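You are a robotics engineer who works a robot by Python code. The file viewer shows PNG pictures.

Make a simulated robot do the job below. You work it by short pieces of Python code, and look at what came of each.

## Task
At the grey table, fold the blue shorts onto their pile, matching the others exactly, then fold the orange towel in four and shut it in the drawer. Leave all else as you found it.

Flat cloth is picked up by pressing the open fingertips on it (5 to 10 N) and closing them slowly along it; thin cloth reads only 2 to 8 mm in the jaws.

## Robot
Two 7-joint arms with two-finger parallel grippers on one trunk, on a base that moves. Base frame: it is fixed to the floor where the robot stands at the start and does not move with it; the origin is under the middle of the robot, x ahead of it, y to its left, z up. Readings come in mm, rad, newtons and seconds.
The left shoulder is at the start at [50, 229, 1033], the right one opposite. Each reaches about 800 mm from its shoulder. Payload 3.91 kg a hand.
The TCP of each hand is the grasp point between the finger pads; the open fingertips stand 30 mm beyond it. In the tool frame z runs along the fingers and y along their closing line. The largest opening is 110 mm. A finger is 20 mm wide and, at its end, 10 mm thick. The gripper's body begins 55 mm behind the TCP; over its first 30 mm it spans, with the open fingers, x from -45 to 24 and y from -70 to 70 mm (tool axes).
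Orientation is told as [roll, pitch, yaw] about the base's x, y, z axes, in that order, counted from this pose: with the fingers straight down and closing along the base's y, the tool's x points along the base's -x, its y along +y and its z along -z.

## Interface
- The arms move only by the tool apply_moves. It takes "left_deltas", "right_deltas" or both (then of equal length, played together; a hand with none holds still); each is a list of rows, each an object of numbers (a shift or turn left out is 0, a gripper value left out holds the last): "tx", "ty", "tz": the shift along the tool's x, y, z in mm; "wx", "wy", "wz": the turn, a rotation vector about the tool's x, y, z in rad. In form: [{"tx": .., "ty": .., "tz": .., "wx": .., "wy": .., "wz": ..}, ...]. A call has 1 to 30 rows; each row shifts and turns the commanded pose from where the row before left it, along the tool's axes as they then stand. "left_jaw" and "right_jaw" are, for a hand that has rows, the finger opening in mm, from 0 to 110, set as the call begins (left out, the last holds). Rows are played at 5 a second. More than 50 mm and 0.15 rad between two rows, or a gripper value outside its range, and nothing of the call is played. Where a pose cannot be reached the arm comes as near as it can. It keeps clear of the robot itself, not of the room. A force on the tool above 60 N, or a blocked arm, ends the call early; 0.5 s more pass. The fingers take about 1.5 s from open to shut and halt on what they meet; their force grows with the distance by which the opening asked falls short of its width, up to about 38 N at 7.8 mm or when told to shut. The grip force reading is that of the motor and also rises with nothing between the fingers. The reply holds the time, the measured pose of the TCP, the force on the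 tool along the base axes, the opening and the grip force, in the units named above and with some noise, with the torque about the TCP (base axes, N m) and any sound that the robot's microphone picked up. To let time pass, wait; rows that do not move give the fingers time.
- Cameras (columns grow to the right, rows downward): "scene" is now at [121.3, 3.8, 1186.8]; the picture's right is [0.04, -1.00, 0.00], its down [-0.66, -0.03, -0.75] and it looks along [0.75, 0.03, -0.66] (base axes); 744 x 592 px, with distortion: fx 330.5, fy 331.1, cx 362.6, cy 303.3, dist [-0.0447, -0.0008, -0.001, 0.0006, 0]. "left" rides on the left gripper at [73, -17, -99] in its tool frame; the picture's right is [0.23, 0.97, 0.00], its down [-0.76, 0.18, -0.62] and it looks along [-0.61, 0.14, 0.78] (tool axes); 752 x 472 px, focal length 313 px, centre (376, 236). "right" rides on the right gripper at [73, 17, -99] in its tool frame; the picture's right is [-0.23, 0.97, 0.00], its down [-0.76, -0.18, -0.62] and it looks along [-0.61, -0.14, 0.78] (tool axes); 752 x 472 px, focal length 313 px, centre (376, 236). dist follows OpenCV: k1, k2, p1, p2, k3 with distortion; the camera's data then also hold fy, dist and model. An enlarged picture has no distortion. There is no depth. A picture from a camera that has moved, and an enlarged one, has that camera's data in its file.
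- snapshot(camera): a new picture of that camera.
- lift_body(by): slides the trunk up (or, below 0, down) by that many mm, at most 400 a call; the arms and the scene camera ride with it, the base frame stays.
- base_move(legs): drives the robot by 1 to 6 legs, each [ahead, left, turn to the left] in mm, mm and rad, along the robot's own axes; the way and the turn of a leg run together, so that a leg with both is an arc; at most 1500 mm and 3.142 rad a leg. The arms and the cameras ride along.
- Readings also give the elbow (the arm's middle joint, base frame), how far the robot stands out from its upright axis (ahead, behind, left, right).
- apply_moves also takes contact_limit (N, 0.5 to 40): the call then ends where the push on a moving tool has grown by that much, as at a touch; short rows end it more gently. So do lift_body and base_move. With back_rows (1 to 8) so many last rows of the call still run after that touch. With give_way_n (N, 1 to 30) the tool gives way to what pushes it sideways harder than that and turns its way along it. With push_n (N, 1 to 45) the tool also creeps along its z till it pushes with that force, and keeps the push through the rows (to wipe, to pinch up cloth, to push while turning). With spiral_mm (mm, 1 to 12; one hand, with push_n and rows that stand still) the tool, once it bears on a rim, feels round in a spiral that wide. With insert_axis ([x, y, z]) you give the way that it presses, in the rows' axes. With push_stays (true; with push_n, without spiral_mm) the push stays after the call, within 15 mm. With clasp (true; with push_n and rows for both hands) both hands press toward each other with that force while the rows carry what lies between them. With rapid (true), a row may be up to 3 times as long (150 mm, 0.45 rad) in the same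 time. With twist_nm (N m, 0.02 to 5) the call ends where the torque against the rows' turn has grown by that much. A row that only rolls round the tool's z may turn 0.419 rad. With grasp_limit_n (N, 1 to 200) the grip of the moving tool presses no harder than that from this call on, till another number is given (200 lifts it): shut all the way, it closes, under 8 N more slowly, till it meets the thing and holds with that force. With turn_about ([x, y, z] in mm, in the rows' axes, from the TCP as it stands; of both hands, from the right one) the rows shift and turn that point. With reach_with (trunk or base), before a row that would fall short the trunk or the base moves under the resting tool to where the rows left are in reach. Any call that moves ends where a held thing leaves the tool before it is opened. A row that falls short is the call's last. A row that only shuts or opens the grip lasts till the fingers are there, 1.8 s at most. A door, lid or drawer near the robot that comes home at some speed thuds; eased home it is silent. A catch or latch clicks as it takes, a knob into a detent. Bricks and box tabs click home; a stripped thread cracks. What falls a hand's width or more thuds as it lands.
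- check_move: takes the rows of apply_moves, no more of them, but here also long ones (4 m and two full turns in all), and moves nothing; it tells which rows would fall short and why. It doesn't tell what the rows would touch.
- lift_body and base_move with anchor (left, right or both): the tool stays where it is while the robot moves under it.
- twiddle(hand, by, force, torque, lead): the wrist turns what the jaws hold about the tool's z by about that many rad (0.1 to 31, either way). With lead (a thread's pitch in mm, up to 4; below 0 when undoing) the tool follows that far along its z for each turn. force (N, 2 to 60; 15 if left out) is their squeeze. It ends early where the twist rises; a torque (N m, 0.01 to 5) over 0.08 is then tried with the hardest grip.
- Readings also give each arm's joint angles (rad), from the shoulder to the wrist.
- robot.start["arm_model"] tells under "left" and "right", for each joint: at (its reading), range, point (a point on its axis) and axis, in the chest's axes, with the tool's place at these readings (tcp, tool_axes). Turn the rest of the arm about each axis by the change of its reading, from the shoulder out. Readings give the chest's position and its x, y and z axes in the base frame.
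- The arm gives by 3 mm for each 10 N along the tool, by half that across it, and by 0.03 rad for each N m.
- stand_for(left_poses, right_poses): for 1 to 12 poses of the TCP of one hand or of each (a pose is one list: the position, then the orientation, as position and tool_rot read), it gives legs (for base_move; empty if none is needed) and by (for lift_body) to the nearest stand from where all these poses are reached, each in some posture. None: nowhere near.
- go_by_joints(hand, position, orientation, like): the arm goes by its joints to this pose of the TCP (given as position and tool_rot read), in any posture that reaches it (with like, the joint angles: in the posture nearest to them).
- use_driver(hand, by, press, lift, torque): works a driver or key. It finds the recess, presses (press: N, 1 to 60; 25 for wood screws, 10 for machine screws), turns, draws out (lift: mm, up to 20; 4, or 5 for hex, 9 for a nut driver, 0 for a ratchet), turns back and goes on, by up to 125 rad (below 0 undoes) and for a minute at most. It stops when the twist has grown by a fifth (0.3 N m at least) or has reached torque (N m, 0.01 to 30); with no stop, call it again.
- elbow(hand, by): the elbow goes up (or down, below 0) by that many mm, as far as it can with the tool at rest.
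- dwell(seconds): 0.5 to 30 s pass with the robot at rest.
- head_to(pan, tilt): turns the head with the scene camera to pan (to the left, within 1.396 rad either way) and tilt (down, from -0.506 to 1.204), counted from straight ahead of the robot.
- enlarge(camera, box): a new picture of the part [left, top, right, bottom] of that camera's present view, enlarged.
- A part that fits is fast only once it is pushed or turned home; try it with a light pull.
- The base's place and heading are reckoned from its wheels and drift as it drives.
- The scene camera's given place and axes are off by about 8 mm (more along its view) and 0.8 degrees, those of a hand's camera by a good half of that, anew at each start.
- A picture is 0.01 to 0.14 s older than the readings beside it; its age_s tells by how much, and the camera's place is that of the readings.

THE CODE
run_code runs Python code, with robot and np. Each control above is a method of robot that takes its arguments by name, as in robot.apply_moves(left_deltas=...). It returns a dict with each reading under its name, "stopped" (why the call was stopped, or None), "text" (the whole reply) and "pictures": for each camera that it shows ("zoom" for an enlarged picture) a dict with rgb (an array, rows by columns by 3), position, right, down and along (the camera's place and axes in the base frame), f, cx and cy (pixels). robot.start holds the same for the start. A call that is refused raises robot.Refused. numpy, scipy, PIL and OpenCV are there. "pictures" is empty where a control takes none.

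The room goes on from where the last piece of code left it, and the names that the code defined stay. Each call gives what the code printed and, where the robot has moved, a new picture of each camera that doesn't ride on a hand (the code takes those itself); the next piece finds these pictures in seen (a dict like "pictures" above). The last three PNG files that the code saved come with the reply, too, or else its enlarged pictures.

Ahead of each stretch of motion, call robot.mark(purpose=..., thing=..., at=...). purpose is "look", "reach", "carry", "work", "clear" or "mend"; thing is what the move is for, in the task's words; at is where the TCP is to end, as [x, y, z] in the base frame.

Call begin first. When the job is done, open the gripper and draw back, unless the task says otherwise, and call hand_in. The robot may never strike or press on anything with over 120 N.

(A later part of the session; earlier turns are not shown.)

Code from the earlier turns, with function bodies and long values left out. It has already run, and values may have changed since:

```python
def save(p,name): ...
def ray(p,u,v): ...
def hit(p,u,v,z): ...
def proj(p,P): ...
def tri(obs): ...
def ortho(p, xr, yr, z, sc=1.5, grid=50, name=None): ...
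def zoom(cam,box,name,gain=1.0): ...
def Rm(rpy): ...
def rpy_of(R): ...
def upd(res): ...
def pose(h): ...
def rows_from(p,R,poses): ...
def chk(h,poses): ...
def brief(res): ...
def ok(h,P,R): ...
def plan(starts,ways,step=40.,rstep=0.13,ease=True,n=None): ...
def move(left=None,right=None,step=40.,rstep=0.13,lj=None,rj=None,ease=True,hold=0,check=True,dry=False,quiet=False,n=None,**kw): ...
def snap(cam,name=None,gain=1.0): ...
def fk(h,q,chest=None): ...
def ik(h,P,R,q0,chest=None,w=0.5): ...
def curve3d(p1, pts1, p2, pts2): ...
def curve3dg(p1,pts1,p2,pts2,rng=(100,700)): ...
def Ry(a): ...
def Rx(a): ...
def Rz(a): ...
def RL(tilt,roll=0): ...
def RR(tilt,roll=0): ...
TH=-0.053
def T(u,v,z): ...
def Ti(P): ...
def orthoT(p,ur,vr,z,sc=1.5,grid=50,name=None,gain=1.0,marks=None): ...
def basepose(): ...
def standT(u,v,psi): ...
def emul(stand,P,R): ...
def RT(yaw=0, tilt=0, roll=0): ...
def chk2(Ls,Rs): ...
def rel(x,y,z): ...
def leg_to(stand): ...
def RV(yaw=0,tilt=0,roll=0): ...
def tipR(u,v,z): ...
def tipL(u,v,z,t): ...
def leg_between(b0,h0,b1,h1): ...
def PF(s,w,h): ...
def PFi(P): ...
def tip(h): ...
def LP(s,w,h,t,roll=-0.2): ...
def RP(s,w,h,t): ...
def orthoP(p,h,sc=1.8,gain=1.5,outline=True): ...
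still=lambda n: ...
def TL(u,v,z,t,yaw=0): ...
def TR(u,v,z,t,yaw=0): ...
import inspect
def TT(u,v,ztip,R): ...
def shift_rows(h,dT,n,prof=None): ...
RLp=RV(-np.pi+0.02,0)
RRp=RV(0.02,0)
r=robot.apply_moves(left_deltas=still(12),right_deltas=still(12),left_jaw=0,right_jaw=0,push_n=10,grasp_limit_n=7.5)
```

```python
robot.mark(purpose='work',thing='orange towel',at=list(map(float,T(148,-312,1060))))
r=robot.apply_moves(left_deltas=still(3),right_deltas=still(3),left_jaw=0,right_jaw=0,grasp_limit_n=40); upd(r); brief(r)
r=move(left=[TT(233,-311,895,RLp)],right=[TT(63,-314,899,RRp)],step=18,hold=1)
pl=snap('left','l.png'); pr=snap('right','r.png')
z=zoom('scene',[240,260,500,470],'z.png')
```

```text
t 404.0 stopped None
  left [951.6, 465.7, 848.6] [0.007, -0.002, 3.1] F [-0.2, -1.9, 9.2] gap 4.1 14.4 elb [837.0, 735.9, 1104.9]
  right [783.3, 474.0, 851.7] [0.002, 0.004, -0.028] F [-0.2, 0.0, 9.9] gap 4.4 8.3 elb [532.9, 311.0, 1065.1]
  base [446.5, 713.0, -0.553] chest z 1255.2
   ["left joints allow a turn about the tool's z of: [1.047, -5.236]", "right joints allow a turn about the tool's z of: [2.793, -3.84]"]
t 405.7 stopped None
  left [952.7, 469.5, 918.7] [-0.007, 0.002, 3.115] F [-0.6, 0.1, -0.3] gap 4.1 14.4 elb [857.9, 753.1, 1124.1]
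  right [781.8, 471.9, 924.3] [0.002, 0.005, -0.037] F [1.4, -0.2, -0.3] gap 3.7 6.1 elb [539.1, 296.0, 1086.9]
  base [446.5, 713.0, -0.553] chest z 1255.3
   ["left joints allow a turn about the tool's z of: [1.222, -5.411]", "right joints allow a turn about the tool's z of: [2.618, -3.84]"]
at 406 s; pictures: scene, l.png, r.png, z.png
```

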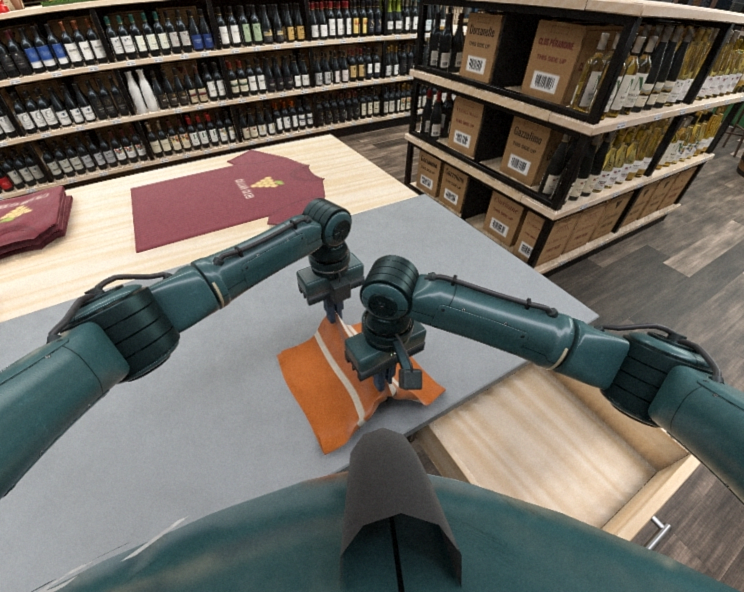

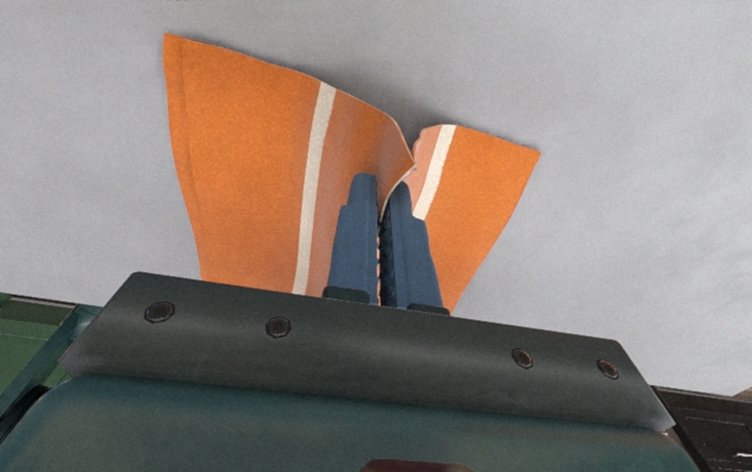

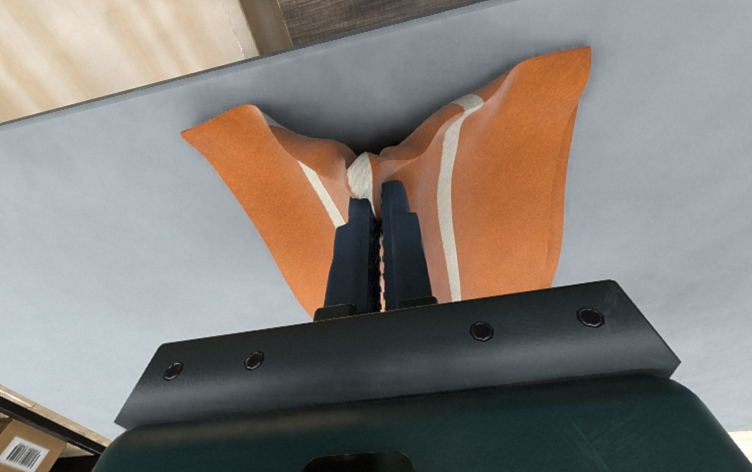

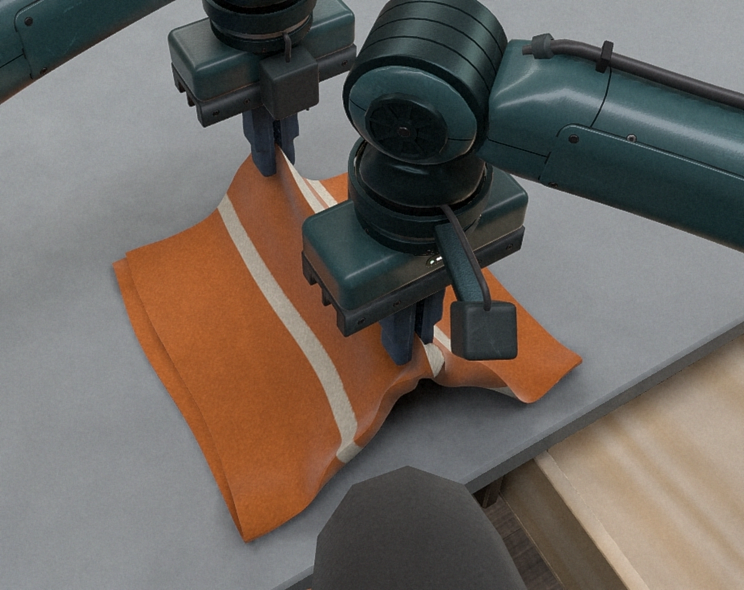

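```python
D=168.0
def pairT(u,v,z,a,D=D,tilt=0.0,dzr=4.0):
    e=np.array([np.cos(a),np.sin(a)])
    return TT(u+D/2*e[0],v+D/2*e[1],z,RV(-np.pi+a,0)),TT(u-D/2*e[0],v-D/2*e[1],z+dzr,RV(a,0))
aF=np.pi/2-0.5
W=[pairT(148,-312.5,940,0.018,169),pairT(148,-312.5,985,0.018)]+[pairT(148-12*s,-312.5-9.5*s,985+35*min(1,2*s),0.018+(aF-0.018)*s) for s in np.linspace(0,1,9)[1:]]
Ls=[w[0] for w in W]; Rs=[w[1] for w in W]
robot.mark(purpose='work',thing='orange towel',at=list(map(float,Ls[-1][0])))
r=move(left=Ls,right=Rs,step=22,rstep=0.08,hold=2)
pl=snap('left','l.png'); pr=snap('right','r.png')
z=zoom('scene',[230,220,510,450],'z.png')
```

```text
t 410.4 stopped None
  left [898.4, 532.0, 1049.9] [0.0, 0.002, -2.128] F [0.2, 0.1, -0.3] gap 4.1 13.9 elb [903.9, 826.2, 1178.1]
  right [810.0, 389.6, 1054.1] [-0.005, -0.004, 1.017] F [0.3, 0.1, -0.2] gap 3.7 6.4 elb [548.0, 245.9, 1202.0]
  base [446.5, 713.0, -0.553] chest z 1254.9
   ["left joints allow a turn about the tool's z of: [2.443, -3.491]", "right joints allow a turn about the tool's z of: [3.491, -2.443]"]
at 411 s; pictures: scene, l.png, r.png, z.png
```

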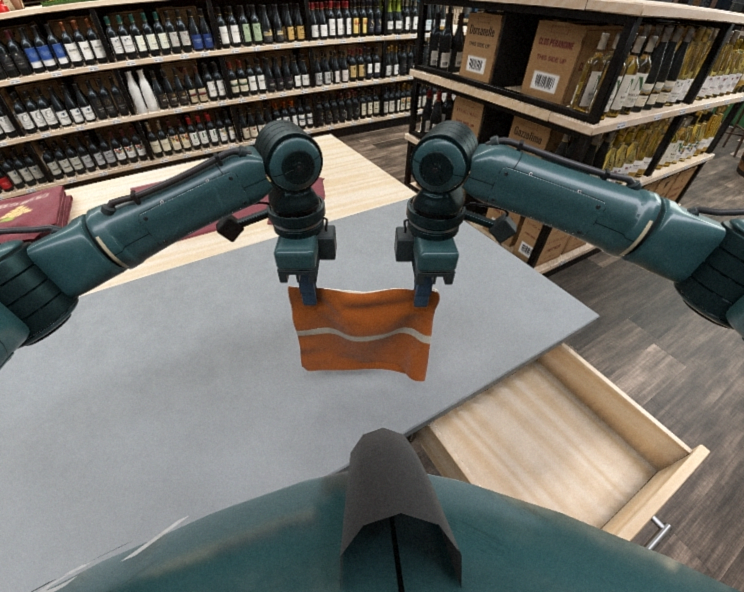

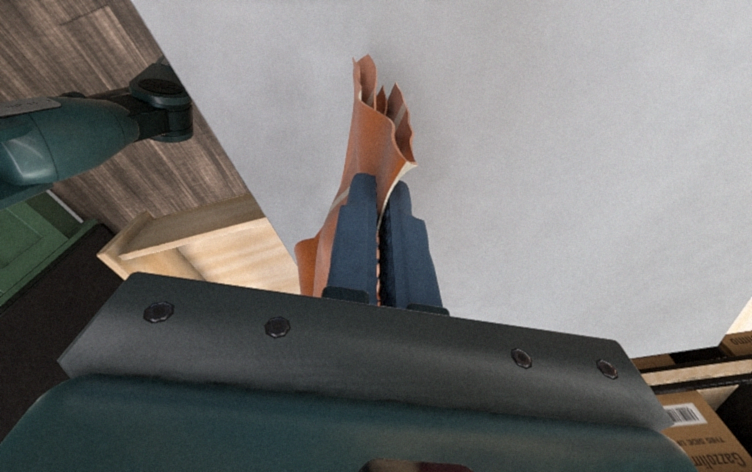

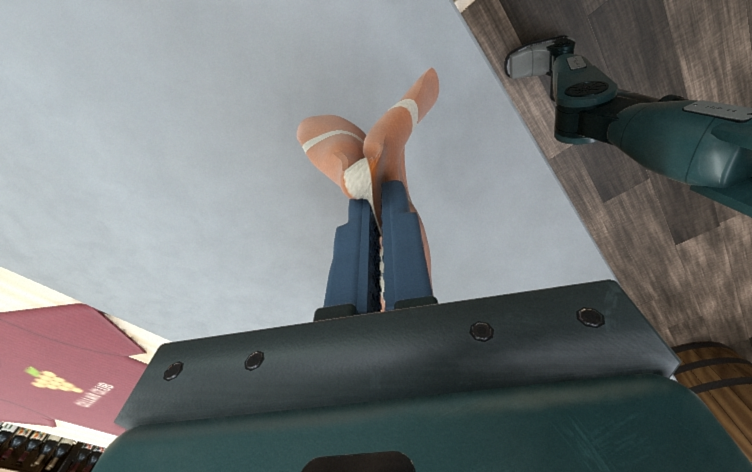

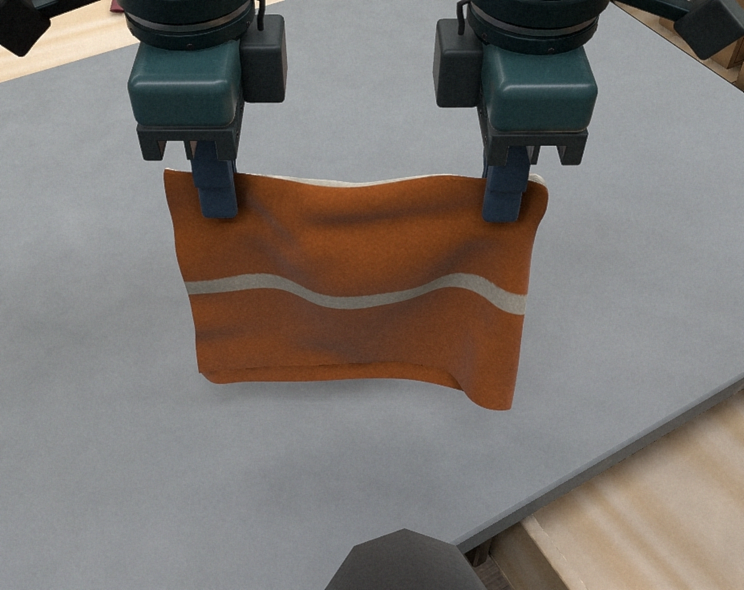

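```python
for (a,b) in [(677,347),(720,338),(751,340),(690,400)]:
    print('barrel',Ti(hit(pr,a,b,0)).round(0))
for (a,b) in [(110,225),(60,262),(0,315),(100,222),(5,400)]:
    print('green',Ti(hit(pl,a,b,0)).round(0))
o=orthoT(pr,(-1500,200),(-900,1300),0,sc=0.4,grid=200,name='o1.png',gain=1.5)
o=orthoT(pl,(-1500,200),(-1900,300),0,sc=0.4,grid=200,name='o2.png',gain=1.5)
ps=snap('scene')
z=zoom('scene',[400,320,744,592],'z.png')
```

```text
barrel [-191. 2250.    0.]
barrel [-417. 2312.    0.]
barrel [-561. 2469.    0.]
barrel [-102. 3202.    0.]
green [-1202.  -664.     0.]
green [-1624.  -785.     0.]
green [-2336. -1027.     0.]
green [-1232.  -638.     0.]
green [-3379. -1867.     0.]
at 411 s; pictures: o1.png, o2.png, z.png
```

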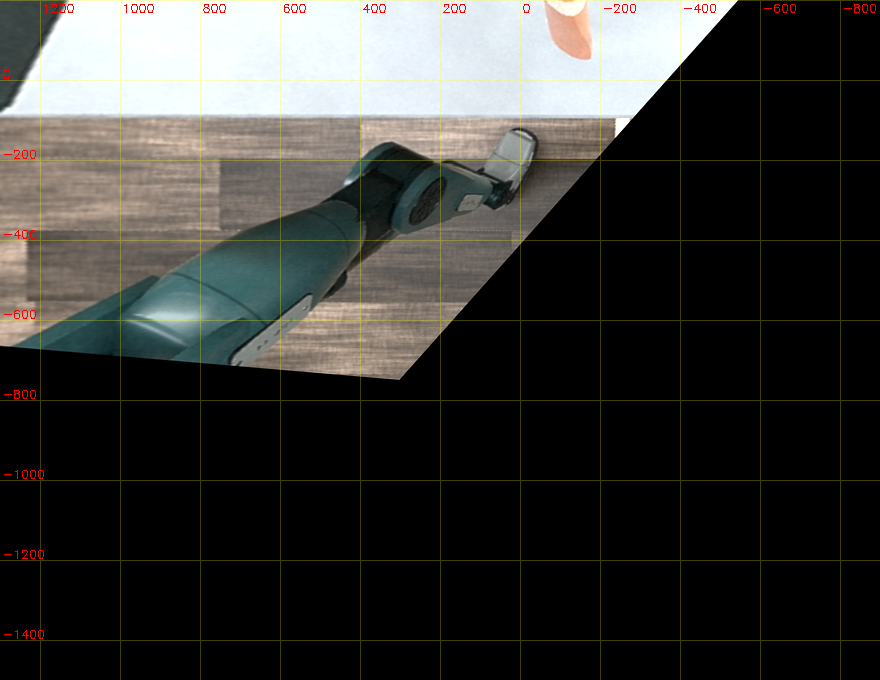

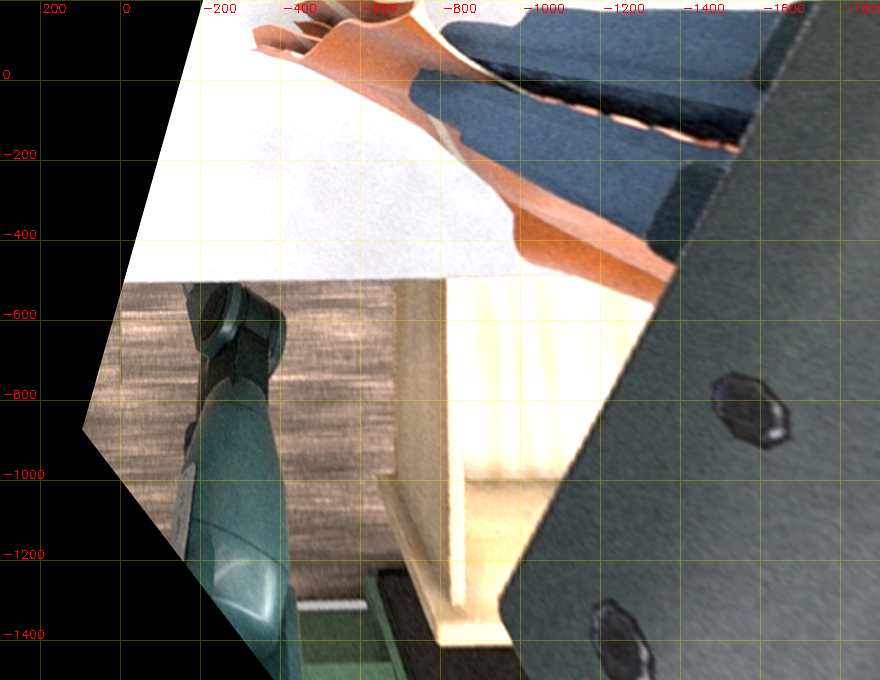

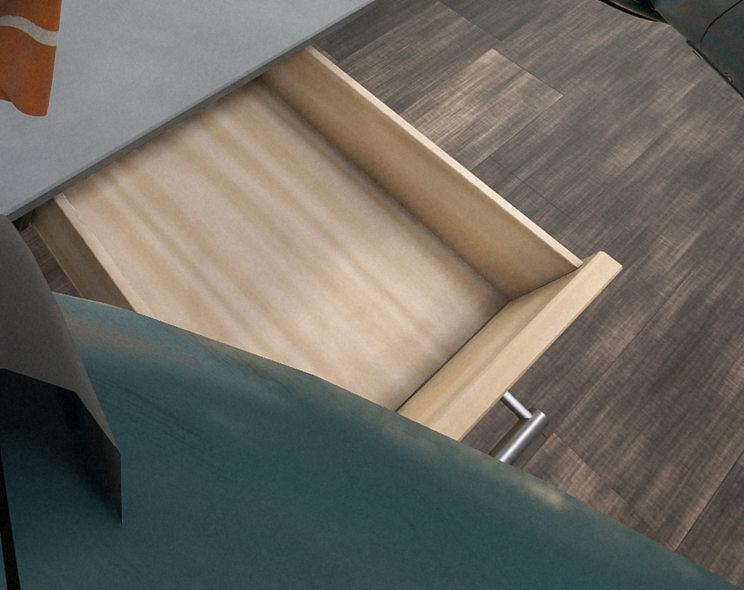

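```python
zp=z if isinstance(z,dict) else None
print(type(z))
for zt in (772,780,785):
    top=hit(zp,581,267,zt); 
    best=min(((np.linalg.norm((hit(zp,510,301,zz)-top)[:2]),zz) for zz in range(600,760)))
    print(zt,Ti(top).round(0),best, Ti(hit(zp,510,301,best[1])).round(0), Ti(hit(zp,258,78,best[1])).round(0),Ti(hit(zp,398,411,best[1])).round(0))
# left hand cam: floor/front edge
for zz in (660,670,680,690):
    print(zz,Ti(hit(pl,200,251,zz)).round(0),Ti(hit(zp,450,358,zz)).round(0))
# path clearance
def foot(u,v,psi):
    pts=[]
    for x,y in [(200,150),(170,210),(-300,210),(-300,-210),(170,-210),(200,-150),(200,0),(0,-210),(100,-210)]:
        pts.append((u+x*np.cos(psi)-y*np.sin(psi),v+x*np.sin(psi)+y*np.cos(psi)))
    return np.array(pts)
def dist_rect(p,u0,u1,v0,v1):
    return np.hypot(np.maximum(0,np.maximum(u0-p[:,0],p[:,0]-u1)),np.maximum(0,np.maximum(v0-p[:,1],p[:,1]-v1))).min()
way=[(-285,-92,-.5),(-590,-110,-0.15),(-590,-582,0)]
for a,b in zip(way[:-1],way[1:]):
    print([ (round(dist_rect(foot(*(np.array(a)+(np.array(b)-np.array(a))*s)),-312,0,-802,-362)),round(dist_rect(foot(*(np.array(a)+(np.array(b)-np.array(a))*s)),-357,-312,-664,-500))) for s in np.linspace(0,1,8)])
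print(standT(-590,-110,-0.15),standT(-590,-582,0),basepose())
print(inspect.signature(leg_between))
```

```text
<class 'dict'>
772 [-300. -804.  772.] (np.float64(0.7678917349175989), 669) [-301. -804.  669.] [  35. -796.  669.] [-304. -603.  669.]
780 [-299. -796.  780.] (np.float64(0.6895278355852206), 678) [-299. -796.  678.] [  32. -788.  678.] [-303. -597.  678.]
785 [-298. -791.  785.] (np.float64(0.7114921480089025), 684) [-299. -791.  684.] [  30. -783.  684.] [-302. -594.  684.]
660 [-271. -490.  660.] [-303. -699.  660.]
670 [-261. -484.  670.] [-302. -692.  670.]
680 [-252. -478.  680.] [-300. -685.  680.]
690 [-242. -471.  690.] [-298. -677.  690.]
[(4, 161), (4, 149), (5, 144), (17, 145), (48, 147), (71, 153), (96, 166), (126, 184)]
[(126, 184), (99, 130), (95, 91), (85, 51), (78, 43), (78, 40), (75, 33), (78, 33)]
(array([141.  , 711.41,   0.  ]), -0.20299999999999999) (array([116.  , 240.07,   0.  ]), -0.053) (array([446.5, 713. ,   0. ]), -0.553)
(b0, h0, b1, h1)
at 411 s; pictures: none, as the robot has not moved
```

```python
def arc(p,leg,s):
    a,l,t=leg; th=t*s
    if abs(t)<1e-6: d=np.array([a*s,l*s])
    else: d=np.array([[np.sin(th),-(1-np.cos(th))],[1-np.cos(th),np.sin(th)]])@np.array([a,l])/t
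    c,sn=np.cos(p[2]),np.sin(p[2])
    return (p[0]+c*d[0]-sn*d[1],p[1]+sn*d[0]+c*d[1],p[2]+th)
b0,h0=basepose(); b1,h1=standT(-575,-50,-0.2); b2,h2=standT(-590,-582,0)
legs=[leg_between(b0,h0,b1,h1),leg_between(b1,h1,b2,h2)]
print(legs)
p=(-285,-92,-.5)
for lg in legs:
    print([(round(dist_rect(foot(*arc(p,lg,s)),-312,0,-802,-362)),round(dist_rect(foot(*arc(p,lg,s)),-357,-312,-664,-500))) for s in np.linspace(0,1,9)])
    p=arc(p,lg,1); print(np.round(p,2))
S=standT(-590,-582,0)
path=[(-60,980),(-28,835),(-110,755),(-205,712),(-235,740),(-235,900)]
Ls=[];Rs=[]
for u,zz in path:
    l,rr=pairT(u,-582,zz,np.pi/2)
    Ls.append(emul(S,*l)); Rs.append(emul(S,*rr))
print(chk2(Ls,Rs))
```

```text
[[-287.96316083897204, -59.9921275050958, 0.30000000000000004], [38.250033365111136, -531.7254833173914, 0.2]]
[(4, 161), (16, 162), (27, 167), (37, 175), (55, 184), (78, 193), (103, 203), (129, 216), (156, 230)]
[-574.99  -49.77   -0.2 ]
[(156, 230), (118, 175), (101, 127), (101, 96), (89, 57), (85, 52), (84, 47), (78, 37), (78, 33)]
[-589.99 -581.77    0.  ]
every row is in reach
at 411 s; pictures: scene
```

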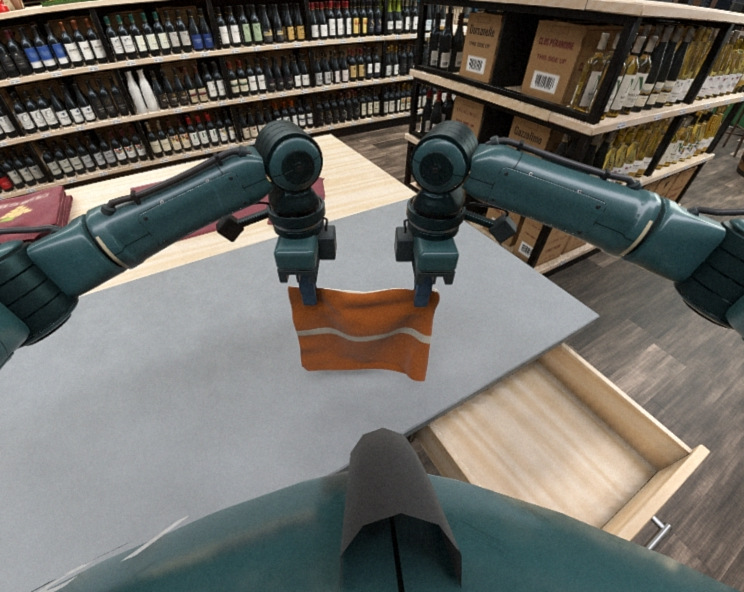

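```python
for ub in (-600,-620):
    S=standT(ub,-582,0)
    Ls=[];Rs=[]
    for u,zz in path:
        l,rr=pairT(u,-582,zz,np.pi/2)
        Ls.append(emul(S,*l)); Rs.append(emul(S,*rr))
    print(ub,chk2(Ls,Rs))
    for v,yaw in ((-700,np.pi/2),(-720,np.pi/2),(-700,0)):
        def Rp(t,yaw=yaw): return Rz(TH)@Ry(-t)@Rm([0,0,yaw])
        Lw=emul(S,*TT(-200,-380,950,RV(-np.pi/2,0)))
        Rr=[emul(S,*TT(-260,v,900,Rp(0))),emul(S,*TT(-335,v,830,Rp(0.0))),emul(S,*TT(-330,v,760,Rp(0.1))),emul(S,*TT(-150,v,755,Rp(0.45))),emul(S,*TT(-5,v,750,Rp(0.8)))]
        print('   ',v,round(yaw,2),chk2([Lw]*5,Rr)[:400])
```

```text
-600 every row is in reach
    -700 1.57 every row is in reach
    -720 1.57 every row is in reach
    -700 0 every row is in reach
-620 every row is in reach
    -700 1.57 every row is in reach
    -720 1.57 every row is in reach
    -700 0 every row is in reach
at 411 s; pictures: scene
```

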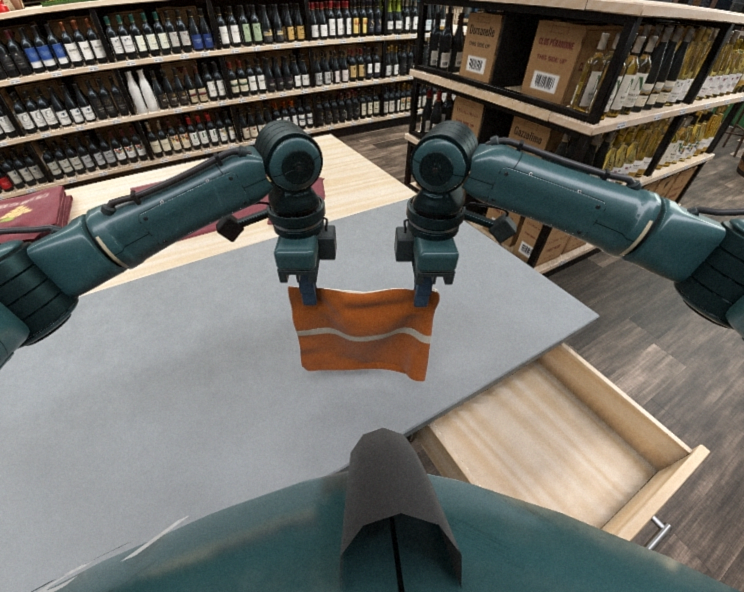

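```python
b0,h0=basepose(); b1,h1=standT(-580,-60,-0.2); b2,h2=standT(-610,-582,0)
legs=[leg_between(b0,h0,b1,h1),leg_between(b1,h1,b2,h2)]
robot.mark(purpose='carry',thing='orange towel',at=list(map(float,T(-130,-498,1050))))
r=robot.base_move(legs=[[float(x) for x in l] for l in legs]); upd(r); brief(r)
print(Ti(basepose()[0]),basepose()[1]-TH, Ti(tip('left')),Ti(tip('right')))
pl=snap('left','l.png'); pr=snap('right','r.png')
```

```text
t 417.3 stopped None
  left [581.1, 295.6, 1049.6] [-0.002, 0.002, -1.611] F [0.0, 0.0, -0.3] gap 4.1 14.4 elb [441.9, 555.1, 1178.1]
  right [573.0, 128.1, 1053.5] [-0.005, -0.005, 1.529] F [0.5, -0.1, 0.0] gap 3.7 6.2 elb [414.9, -124.9, 1201.1]
  base [99.4, 234.0, -0.044] chest z 1254.7
[-606.25 -588.94    0.  ] 0.009000000000000001 [-128.55 -501.86 1021.6 ] [-127.57 -669.46 1025.5 ]
at 418 s; pictures: scene, l.png, r.png
```

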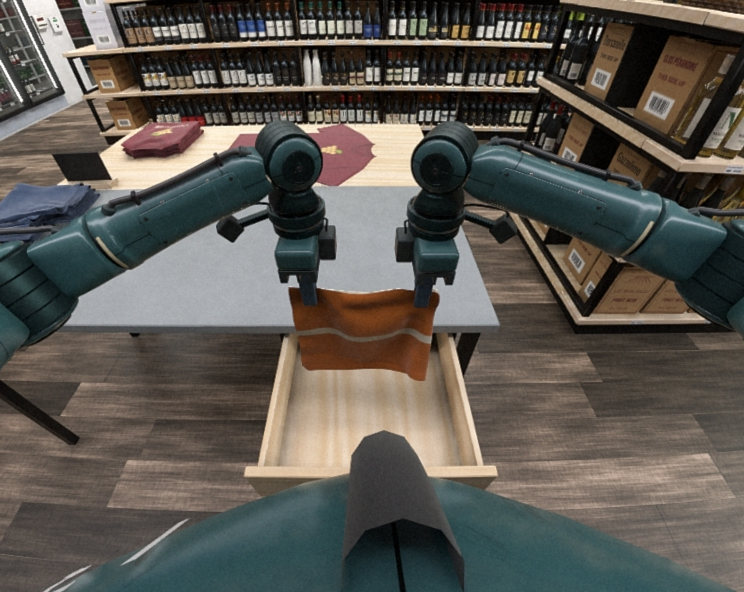

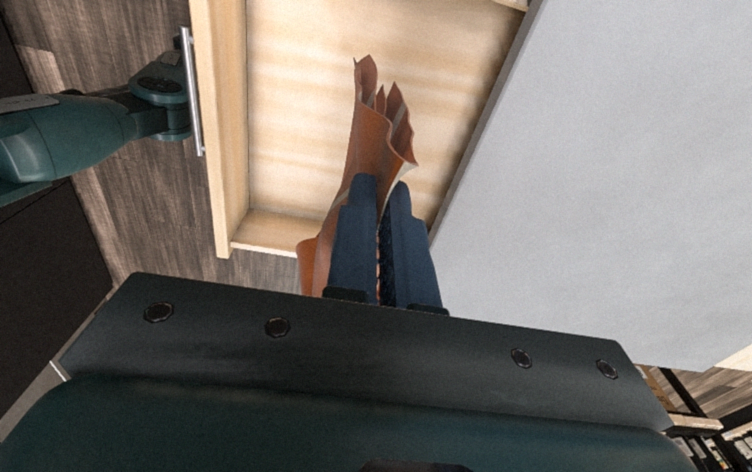

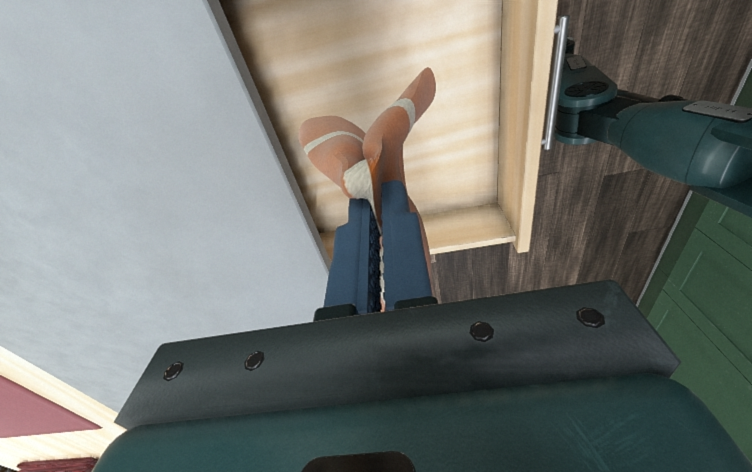

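```python
ps=snap('scene')
print('handle L',tri([(pl,185,29),(pr,547,149)]))
print('handle R',tri([(pl,200,155),(pr,563,18)]))
def tt(obs):
    q=tri(obs); q0=q[0] if isinstance(q,tuple) else q
    return Ti(q0).round(1), (q[1:] if isinstance(q,tuple) else '')
print(tt([(pl,185,29),(pr,547,149)]),tt([(pl,200,155),(pr,563,18)]))
zl=zoom('left',[170,150,330,270],'zl.png'); zr=zoom('right',[420,150,580,270],'zr.png'); zs=zoom('scene',[230,310,510,500],'zs.png')
```

```text
handle L (array([368.52, 293.76, 733.46]), [[3.0, 0.6], [2.3, 0.0]])
handle R (array([359.23, 139.21, 728.9 ]), [[2.0, 0.1], [2.6, -0.4]])
(array([-340.7, -515. ,  733.5]), ([[3.0, 0.6], [2.3, 0.0]],)) (array([-341.8, -669.8,  728.9]), ([[2.0, 0.1], [2.6, -0.4]],))
at 418 s; pictures: zl.png, zr.png, zs.png
```

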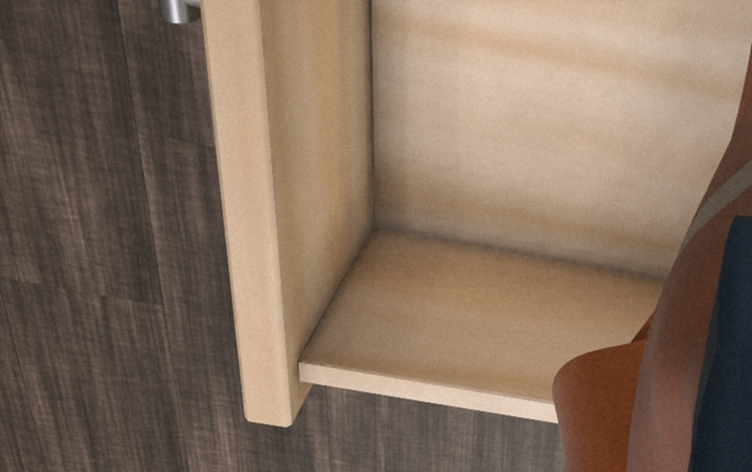

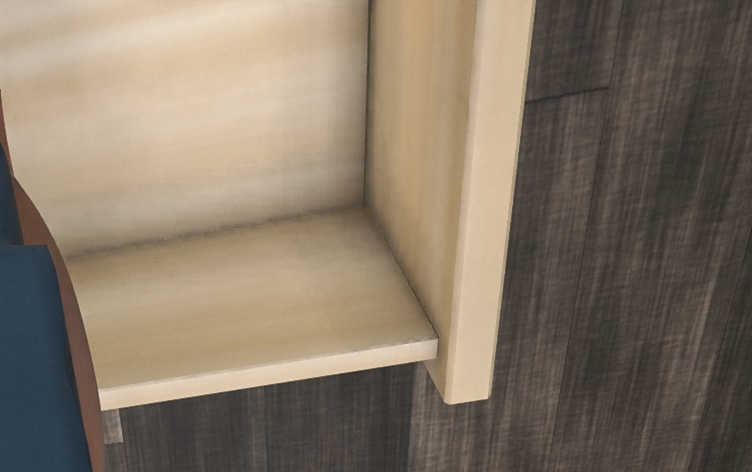

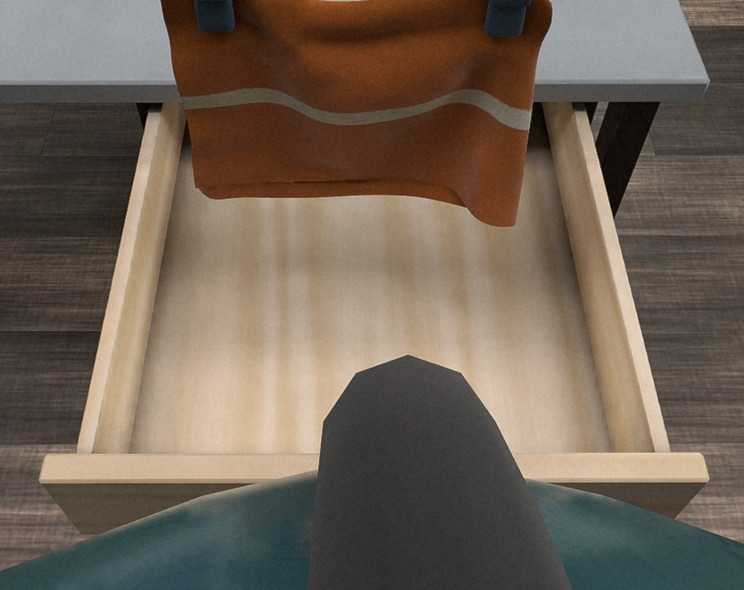

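```python
print('front top inner L',tt([(zr,445,403),(zs,47,454)]))
print('front top inner R',tt([(zl,291,426),(zs,702,453)]))
print('front top outer L',tt([(zr,489,399),(zs,41,481)]))
print('front top outer R',tt([(zl,246,420),(zs,708,480)]))
for zt in (765,775,785):
    a=hit(zl,300,361,zt); b=hit(zr,437,339,zt)
    ba=min(((np.linalg.norm((hit(zl,373,228,zz)-a)[:2]),zz) for zz in range(600,760)))
    bb=min(((np.linalg.norm((hit(zr,366,206,zz)-b)[:2]),zz) for zz in range(600,760)))
    print(zt,Ti(a).round(0),Ti(b).round(0),ba,bb,'scene walls',Ti(hit(zs,92,452,zt)).round(0),Ti(hit(zs,655,452,zt)).round(0))
for zz in (650,660,670,680,690):
    print(zz,Ti(hit(zs,131,452,zz)).round(0),Ti(hit(zs,611,452,zz)).round(0),Ti(hit(zl,373,228,zz)).round(0),Ti(hit(zr,366,206,zz)).round(0))
print('table edge scene',Ti(hit(zs,50,82,819)).round(0),Ti(hit(zs,690,82,819)).round(0),'left',Ti(hit(pl,520,50,819)).round(0),Ti(hit(pl,440,230,819)).round(0),'right',Ti(hit(pr,215,20,819)).round(0),Ti(hit(pr,320,245,819)).round(0))
# towel's lower corners
print('towel bottom R near',tt([(pr,431,68),(zs,515,225)]))
print('towel bottom L',tt([(pl,354,58),(zs,197,188)]))
```

```text
front top inner L (array([-292.9, -373.4,  779.4]), ([[5.9, -9.4], [-3.9, -5.2]],))
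front top inner R (array([-292.8, -821.5,  777.8]), ([[4.9, 9.0], [-3.8, 4.8]],))
front top outer L (array([-309.8, -373.7,  780.6]), ([[6.9, -10.7], [-4.6, -6.0]],))
front top outer R (array([-309.9, -820.5,  779.3]), ([[4.7, 8.3], [-3.6, 4.5]],))
765 [-295. -792.  765.] [-291. -391.  765.] (np.float64(1.261454699822651), 669) (np.float64(0.7333423774157141), 667) scene walls [-290. -403.  765.] [-285. -797.  765.]
775 [-291. -783.  775.] [-287. -400.  775.] (np.float64(1.1773693946601054), 681) (np.float64(0.6235107759061055), 679) scene walls [-293. -406.  775.] [-288. -794.  775.]
785 [-287. -773.  785.] [-284. -409.  785.] (np.float64(1.1947828767605606), 694) (np.float64(0.6778483258900869), 692) scene walls [-296. -409.  785.] [-292. -791.  785.]
650 [-253. -402.  650.] [-248. -799.  650.] [-301. -806.  650.] [-297. -379.  650.]
660 [-256. -405.  660.] [-252. -796.  660.] [-298. -798.  660.] [-294. -386.  660.]
670 [-259. -407.  670.] [-255. -793.  670.] [-295. -791.  670.] [-291. -394.  670.]
680 [-263. -409.  680.] [-258. -790.  680.] [-292. -783.  680.] [-288. -401.  680.]
690 [-266. -412.  690.] [-261. -787.  690.] [-289. -776.  690.] [-285. -408.  690.]
table edge scene [   3. -311.  819.] [   9. -884.  819.] left [  -8. -441.  819.] [  -3. -653.  819.] right [   2. -750.  819.] [  -4. -482.  819.]
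towel bottom R near (array([-175.8, -690.9,  886.5]), ([[3.0, -8.2], [-7.4, -4.3]],))
towel bottom L (array([-152. , -472.9,  886.2]), ([[0.2, 0.7], [-0.6, 0.3]],))
at 418 s; pictures: none, as the robot has not moved
```

```python
print(TL(0,0,0,0.25)[1][:,2],TR(0,0,0,0.25)[1][:,2],rpy_of(TL(0,0,0,0)[1]),rpy_of(TR(0,0,0,0)[1]))
VC=-598
def lay(u,zt,t,vc=VC): return TL(u,vc+84,zt,t),TR(u,vc-84,zt+4,t)
W=[lay(-100,970,0.08,-592),lay(-68,910,0.18),lay(-42,855,0.27),lay(-26,816,0.3)]
Ls=[w[0] for w in W]; Rs=[w[1] for w in W]
assert TL(0,0,0,0.25)[1][0,2]>0.2
W2=[lay(-90,797,0.3),lay(-150,745,0.22),lay(-200,704,0.1)]
print(chk2(Ls+[w[0] for w in W2],Rs+[w[1] for w in W2]))
robot.mark(purpose='carry',thing='orange towel',at=list(map(float,W2[-1][0][0])))
r=move(left=Ls,right=Rs,step=22,rstep=0.08,hold=1)
pl=snap('left','l.png'); pr=snap('right','r.png')
zs=zoom('scene',[230,310,510,500],'zs.png')
```

```text
[ 0.25 -0.01 -0.97] [ 0.25 -0.01 -0.97] [ 0.    0.   -1.62] [0.   0.   1.52]
every row is in reach
t 420.9 stopped None
  left [674.5, 279.1, 844.5] [0.297, 0.004, -1.625] F [0.1, -0.2, -0.1] gap 4.1 14.0 elb [423.0, 498.1, 1099.0]
  right [664.6, 111.3, 852.3] [-0.297, 0.002, 1.518] F [0.2, 0.3, 0.7] gap 3.7 6.1 elb [401.9, -86.1, 1118.0]
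  base [99.5, 234.1, -0.044] chest z 1254.2
   ["left joints allow a turn about the tool's z of: [2.443, -4.363]", "right joints allow a turn about the tool's z of: [4.363, -2.443]"]
at 422 s; pictures: scene, l.png, r.png, zs.png
```

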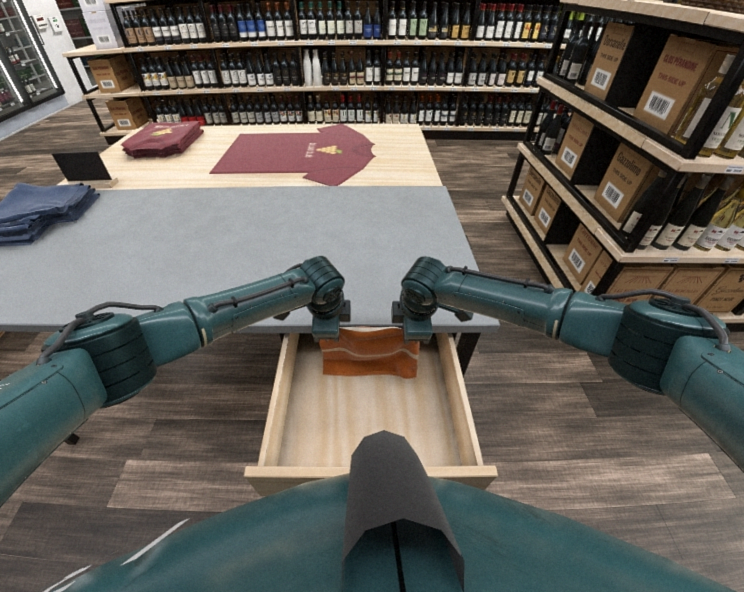

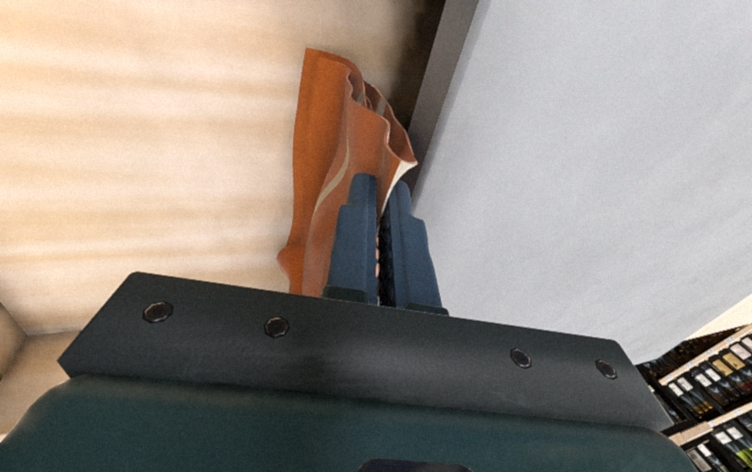

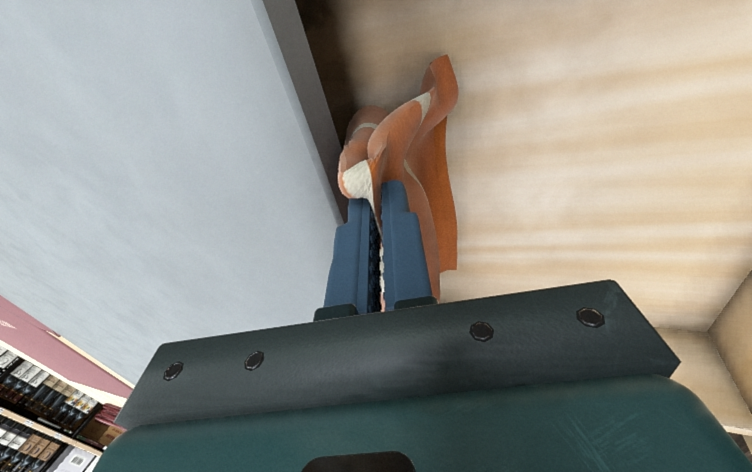

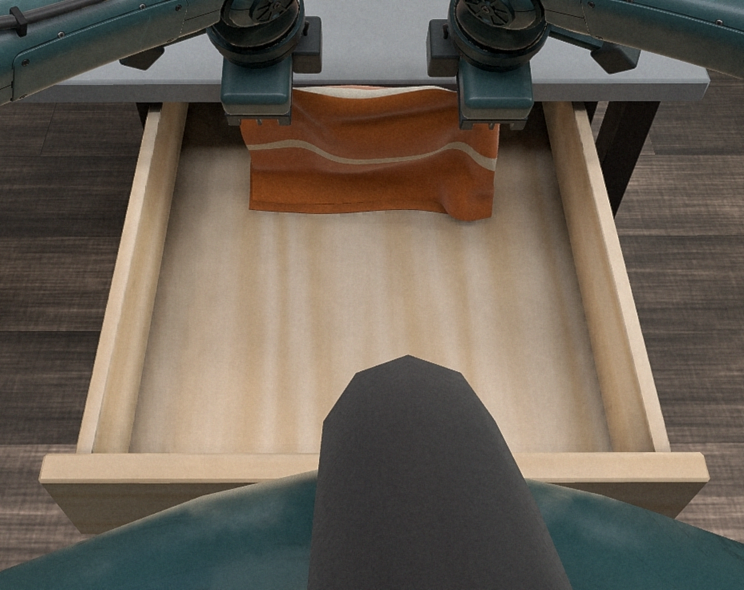

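```python
print('BL',tt([(pl,306,48),(pr,456,269),(zs,249,209)]),tt([(pl,306,48),(pr,456,269)]))
print('BR',tt([(pr,447,55),(zs,492,217)]))
print(Ti(tip('left')),Ti(tip('right')))
zl=zoom('left',[240,20,460,170],'zl.png'); zr=zoom('right',[300,30,520,180],'zr.png'); zs2=zoom('scene',[305,320,435,390],'zs.png')
```

```text
BL (array([ -39.4, -482.9,  682. ]), ([[5.7, -0.4], [4.4, -0.4], [1.1, -1.3]],)) (array([ -39. , -483.8,  683.3]), ([[6.4, 1.7], [3.9, -0.1]],))
BR (array([ -47.9, -711.7,  690. ]), ([[4.4, -8.1], [-4.6, -3.7]],))
[ -26.15 -513.34  817.73] [ -27.15 -681.58  825.53]
at 422 s; pictures: zl.png, zr.png, zs.png
```

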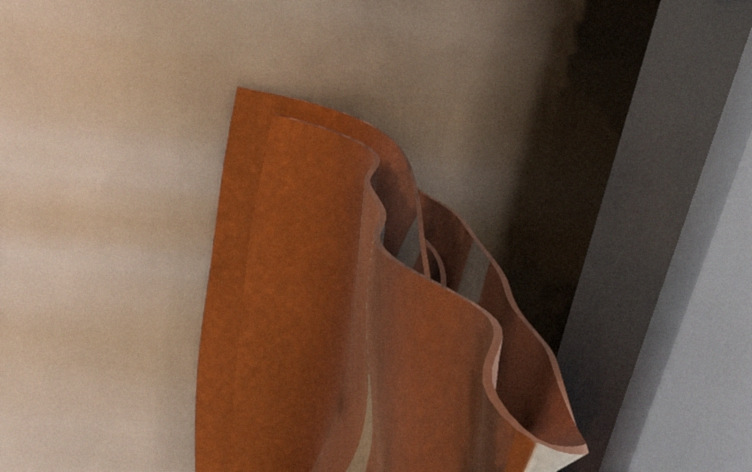

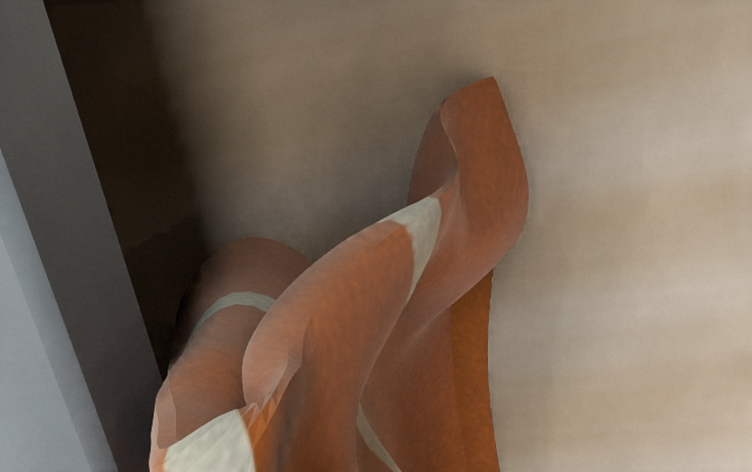

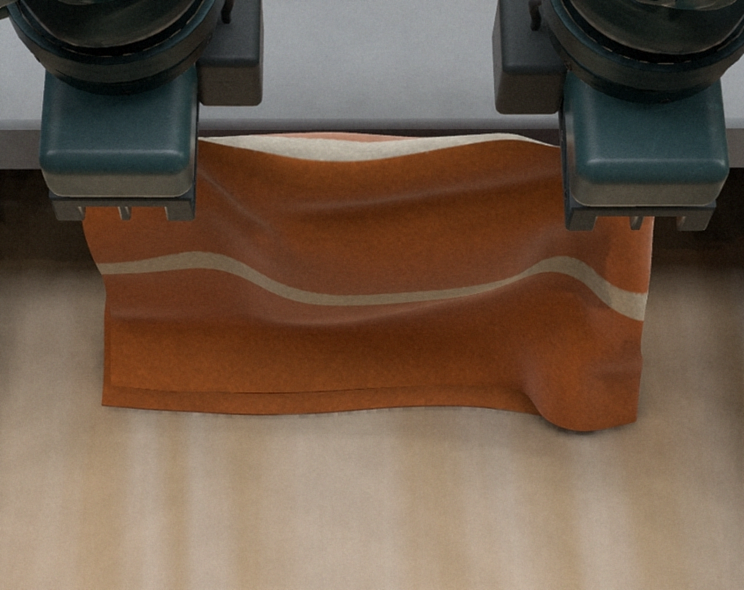

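```python
W=[lay(-45,817,0.3),lay(-72,812,0.3),lay(-100,798,0.3),lay(-120,783,0.28)]
r=move(left=[w[0] for w in W],right=[w[1] for w in W],step=14,rstep=0.08,hold=1)
pl=snap('left','l.png'); pr=snap('right','r.png')
zs=zoom('scene',[290,320,450,420],'zs.png')
```

```text
t 423.8 stopped None
  left [580.9, 283.7, 811.7] [0.284, -0.007, -1.623] F [-0.2, 0.0, -0.3] gap 4.1 14.1 elb [394.1, 545.0, 1072.9]
  right [571.6, 115.8, 819.3] [-0.283, -0.002, 1.518] F [0.4, 0.3, 0.3] gap 3.7 6.2 elb [372.1, -126.0, 1097.0]
  base [99.5, 234.1, -0.044] chest z 1254.2
   ["left joints allow a turn about the tool's z of: [3.142, -4.189]", "right joints allow a turn about the tool's z of: [4.189, -3.142]"]
at 424 s; pictures: scene, l.png, r.png, zs.png
```

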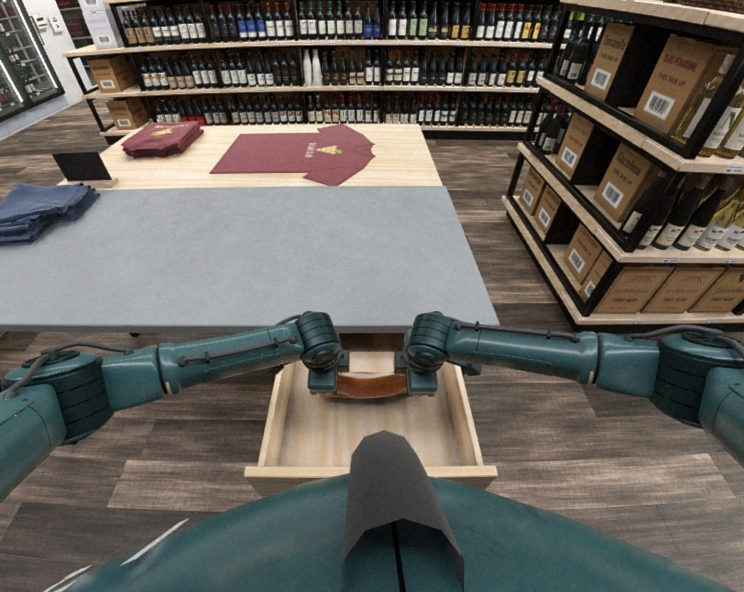

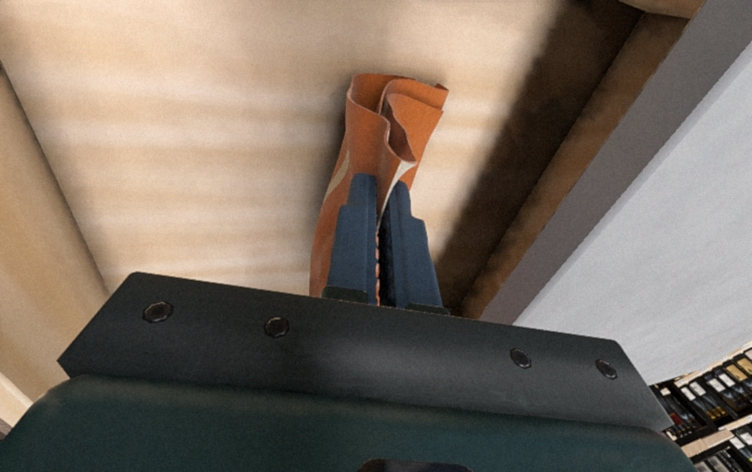

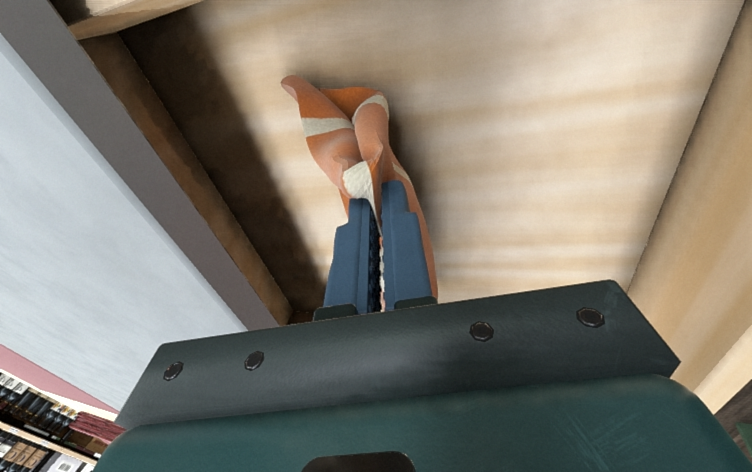

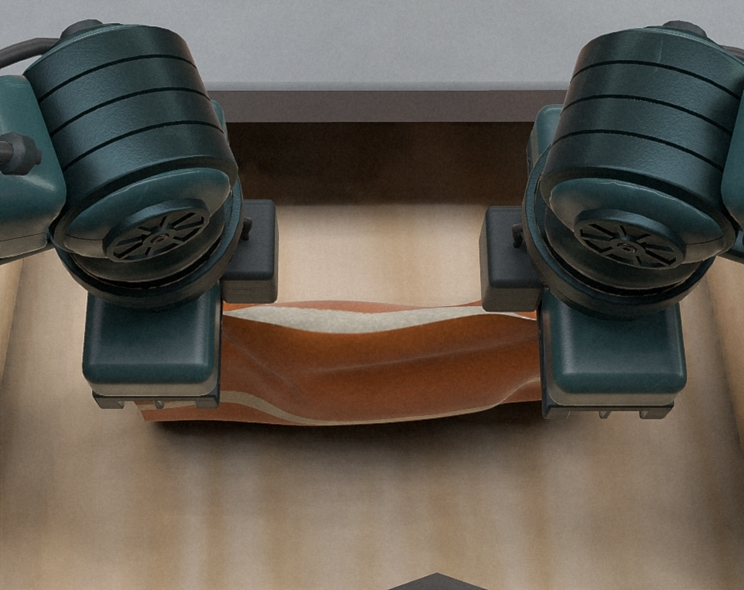

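```python
zl=zoom('left',[300,50,500,180],'zl.png'); zr=zoom('right',[250,55,450,185],'zr.png')
print(Ti(hit(pl,448,90,679)).round(0),Ti(hit(pr,283,78,681)).round(0))
```

```text
[ -37. -489.  679.] [ -19. -718.  681.]
at 424 s; pictures: zl.png, zr.png
```

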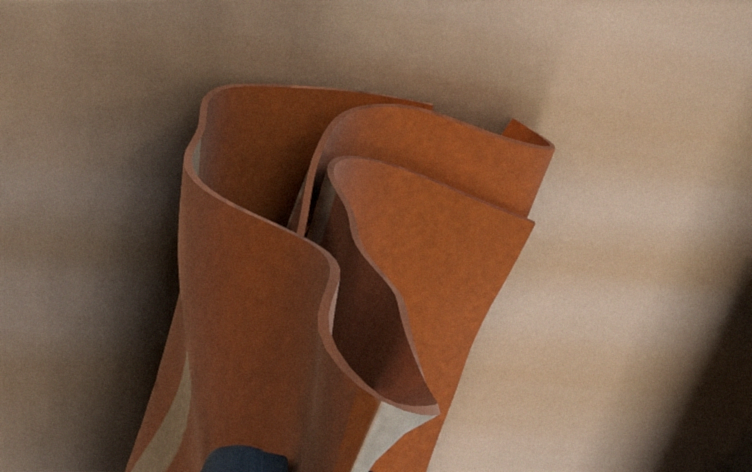

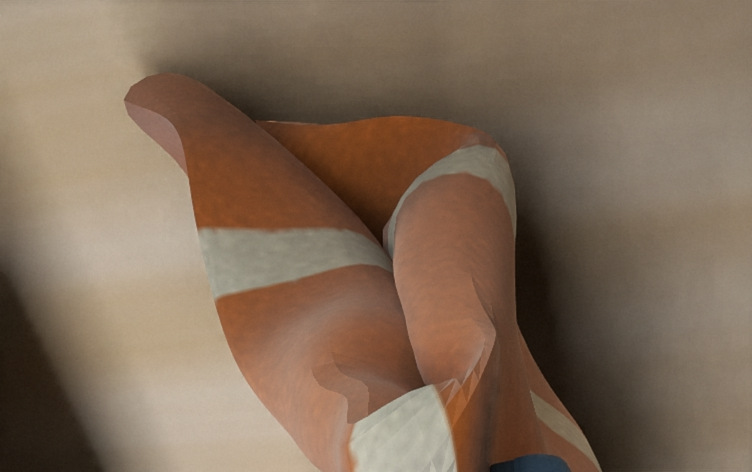

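```python
W=[lay(-150,760,0.23),lay(-180,733,0.15),lay(-203,708,0.06)]
r=move(left=[w[0] for w in W],right=[w[1] for w in W],step=14,rstep=0.08,hold=1)
pl=snap('left','l.png'); pr=snap('right','r.png')
zs=zoom('scene',[270,330,470,480],'zs.png')
print(Ti(tip('left')),Ti(tip('right')))
```

```text
t 426.3 stopped None
  left [504.0, 287.1, 738.0] [0.059, 0.002, -1.625] F [0.0, 0.1, -0.1] gap 4.1 14.2 elb [371.0, 537.0, 1044.0]
  right [496.1, 119.8, 747.0] [-0.059, 0.002, 1.515] F [0.8, 0.1, 0.4] gap 3.7 6.3 elb [350.9, -116.0, 1064.0]
  base [99.5, 234.1, -0.044] chest z 1255.1
   ["left joints allow a turn about the tool's z of: [2.793, -4.014]", "right joints allow a turn about the tool's z of: [4.189, -2.967]"]
[-203.38 -514.43  710.05] [-202.41 -682.03  719.05]
at 426 s; pictures: scene, l.png, r.png, zs.png
```

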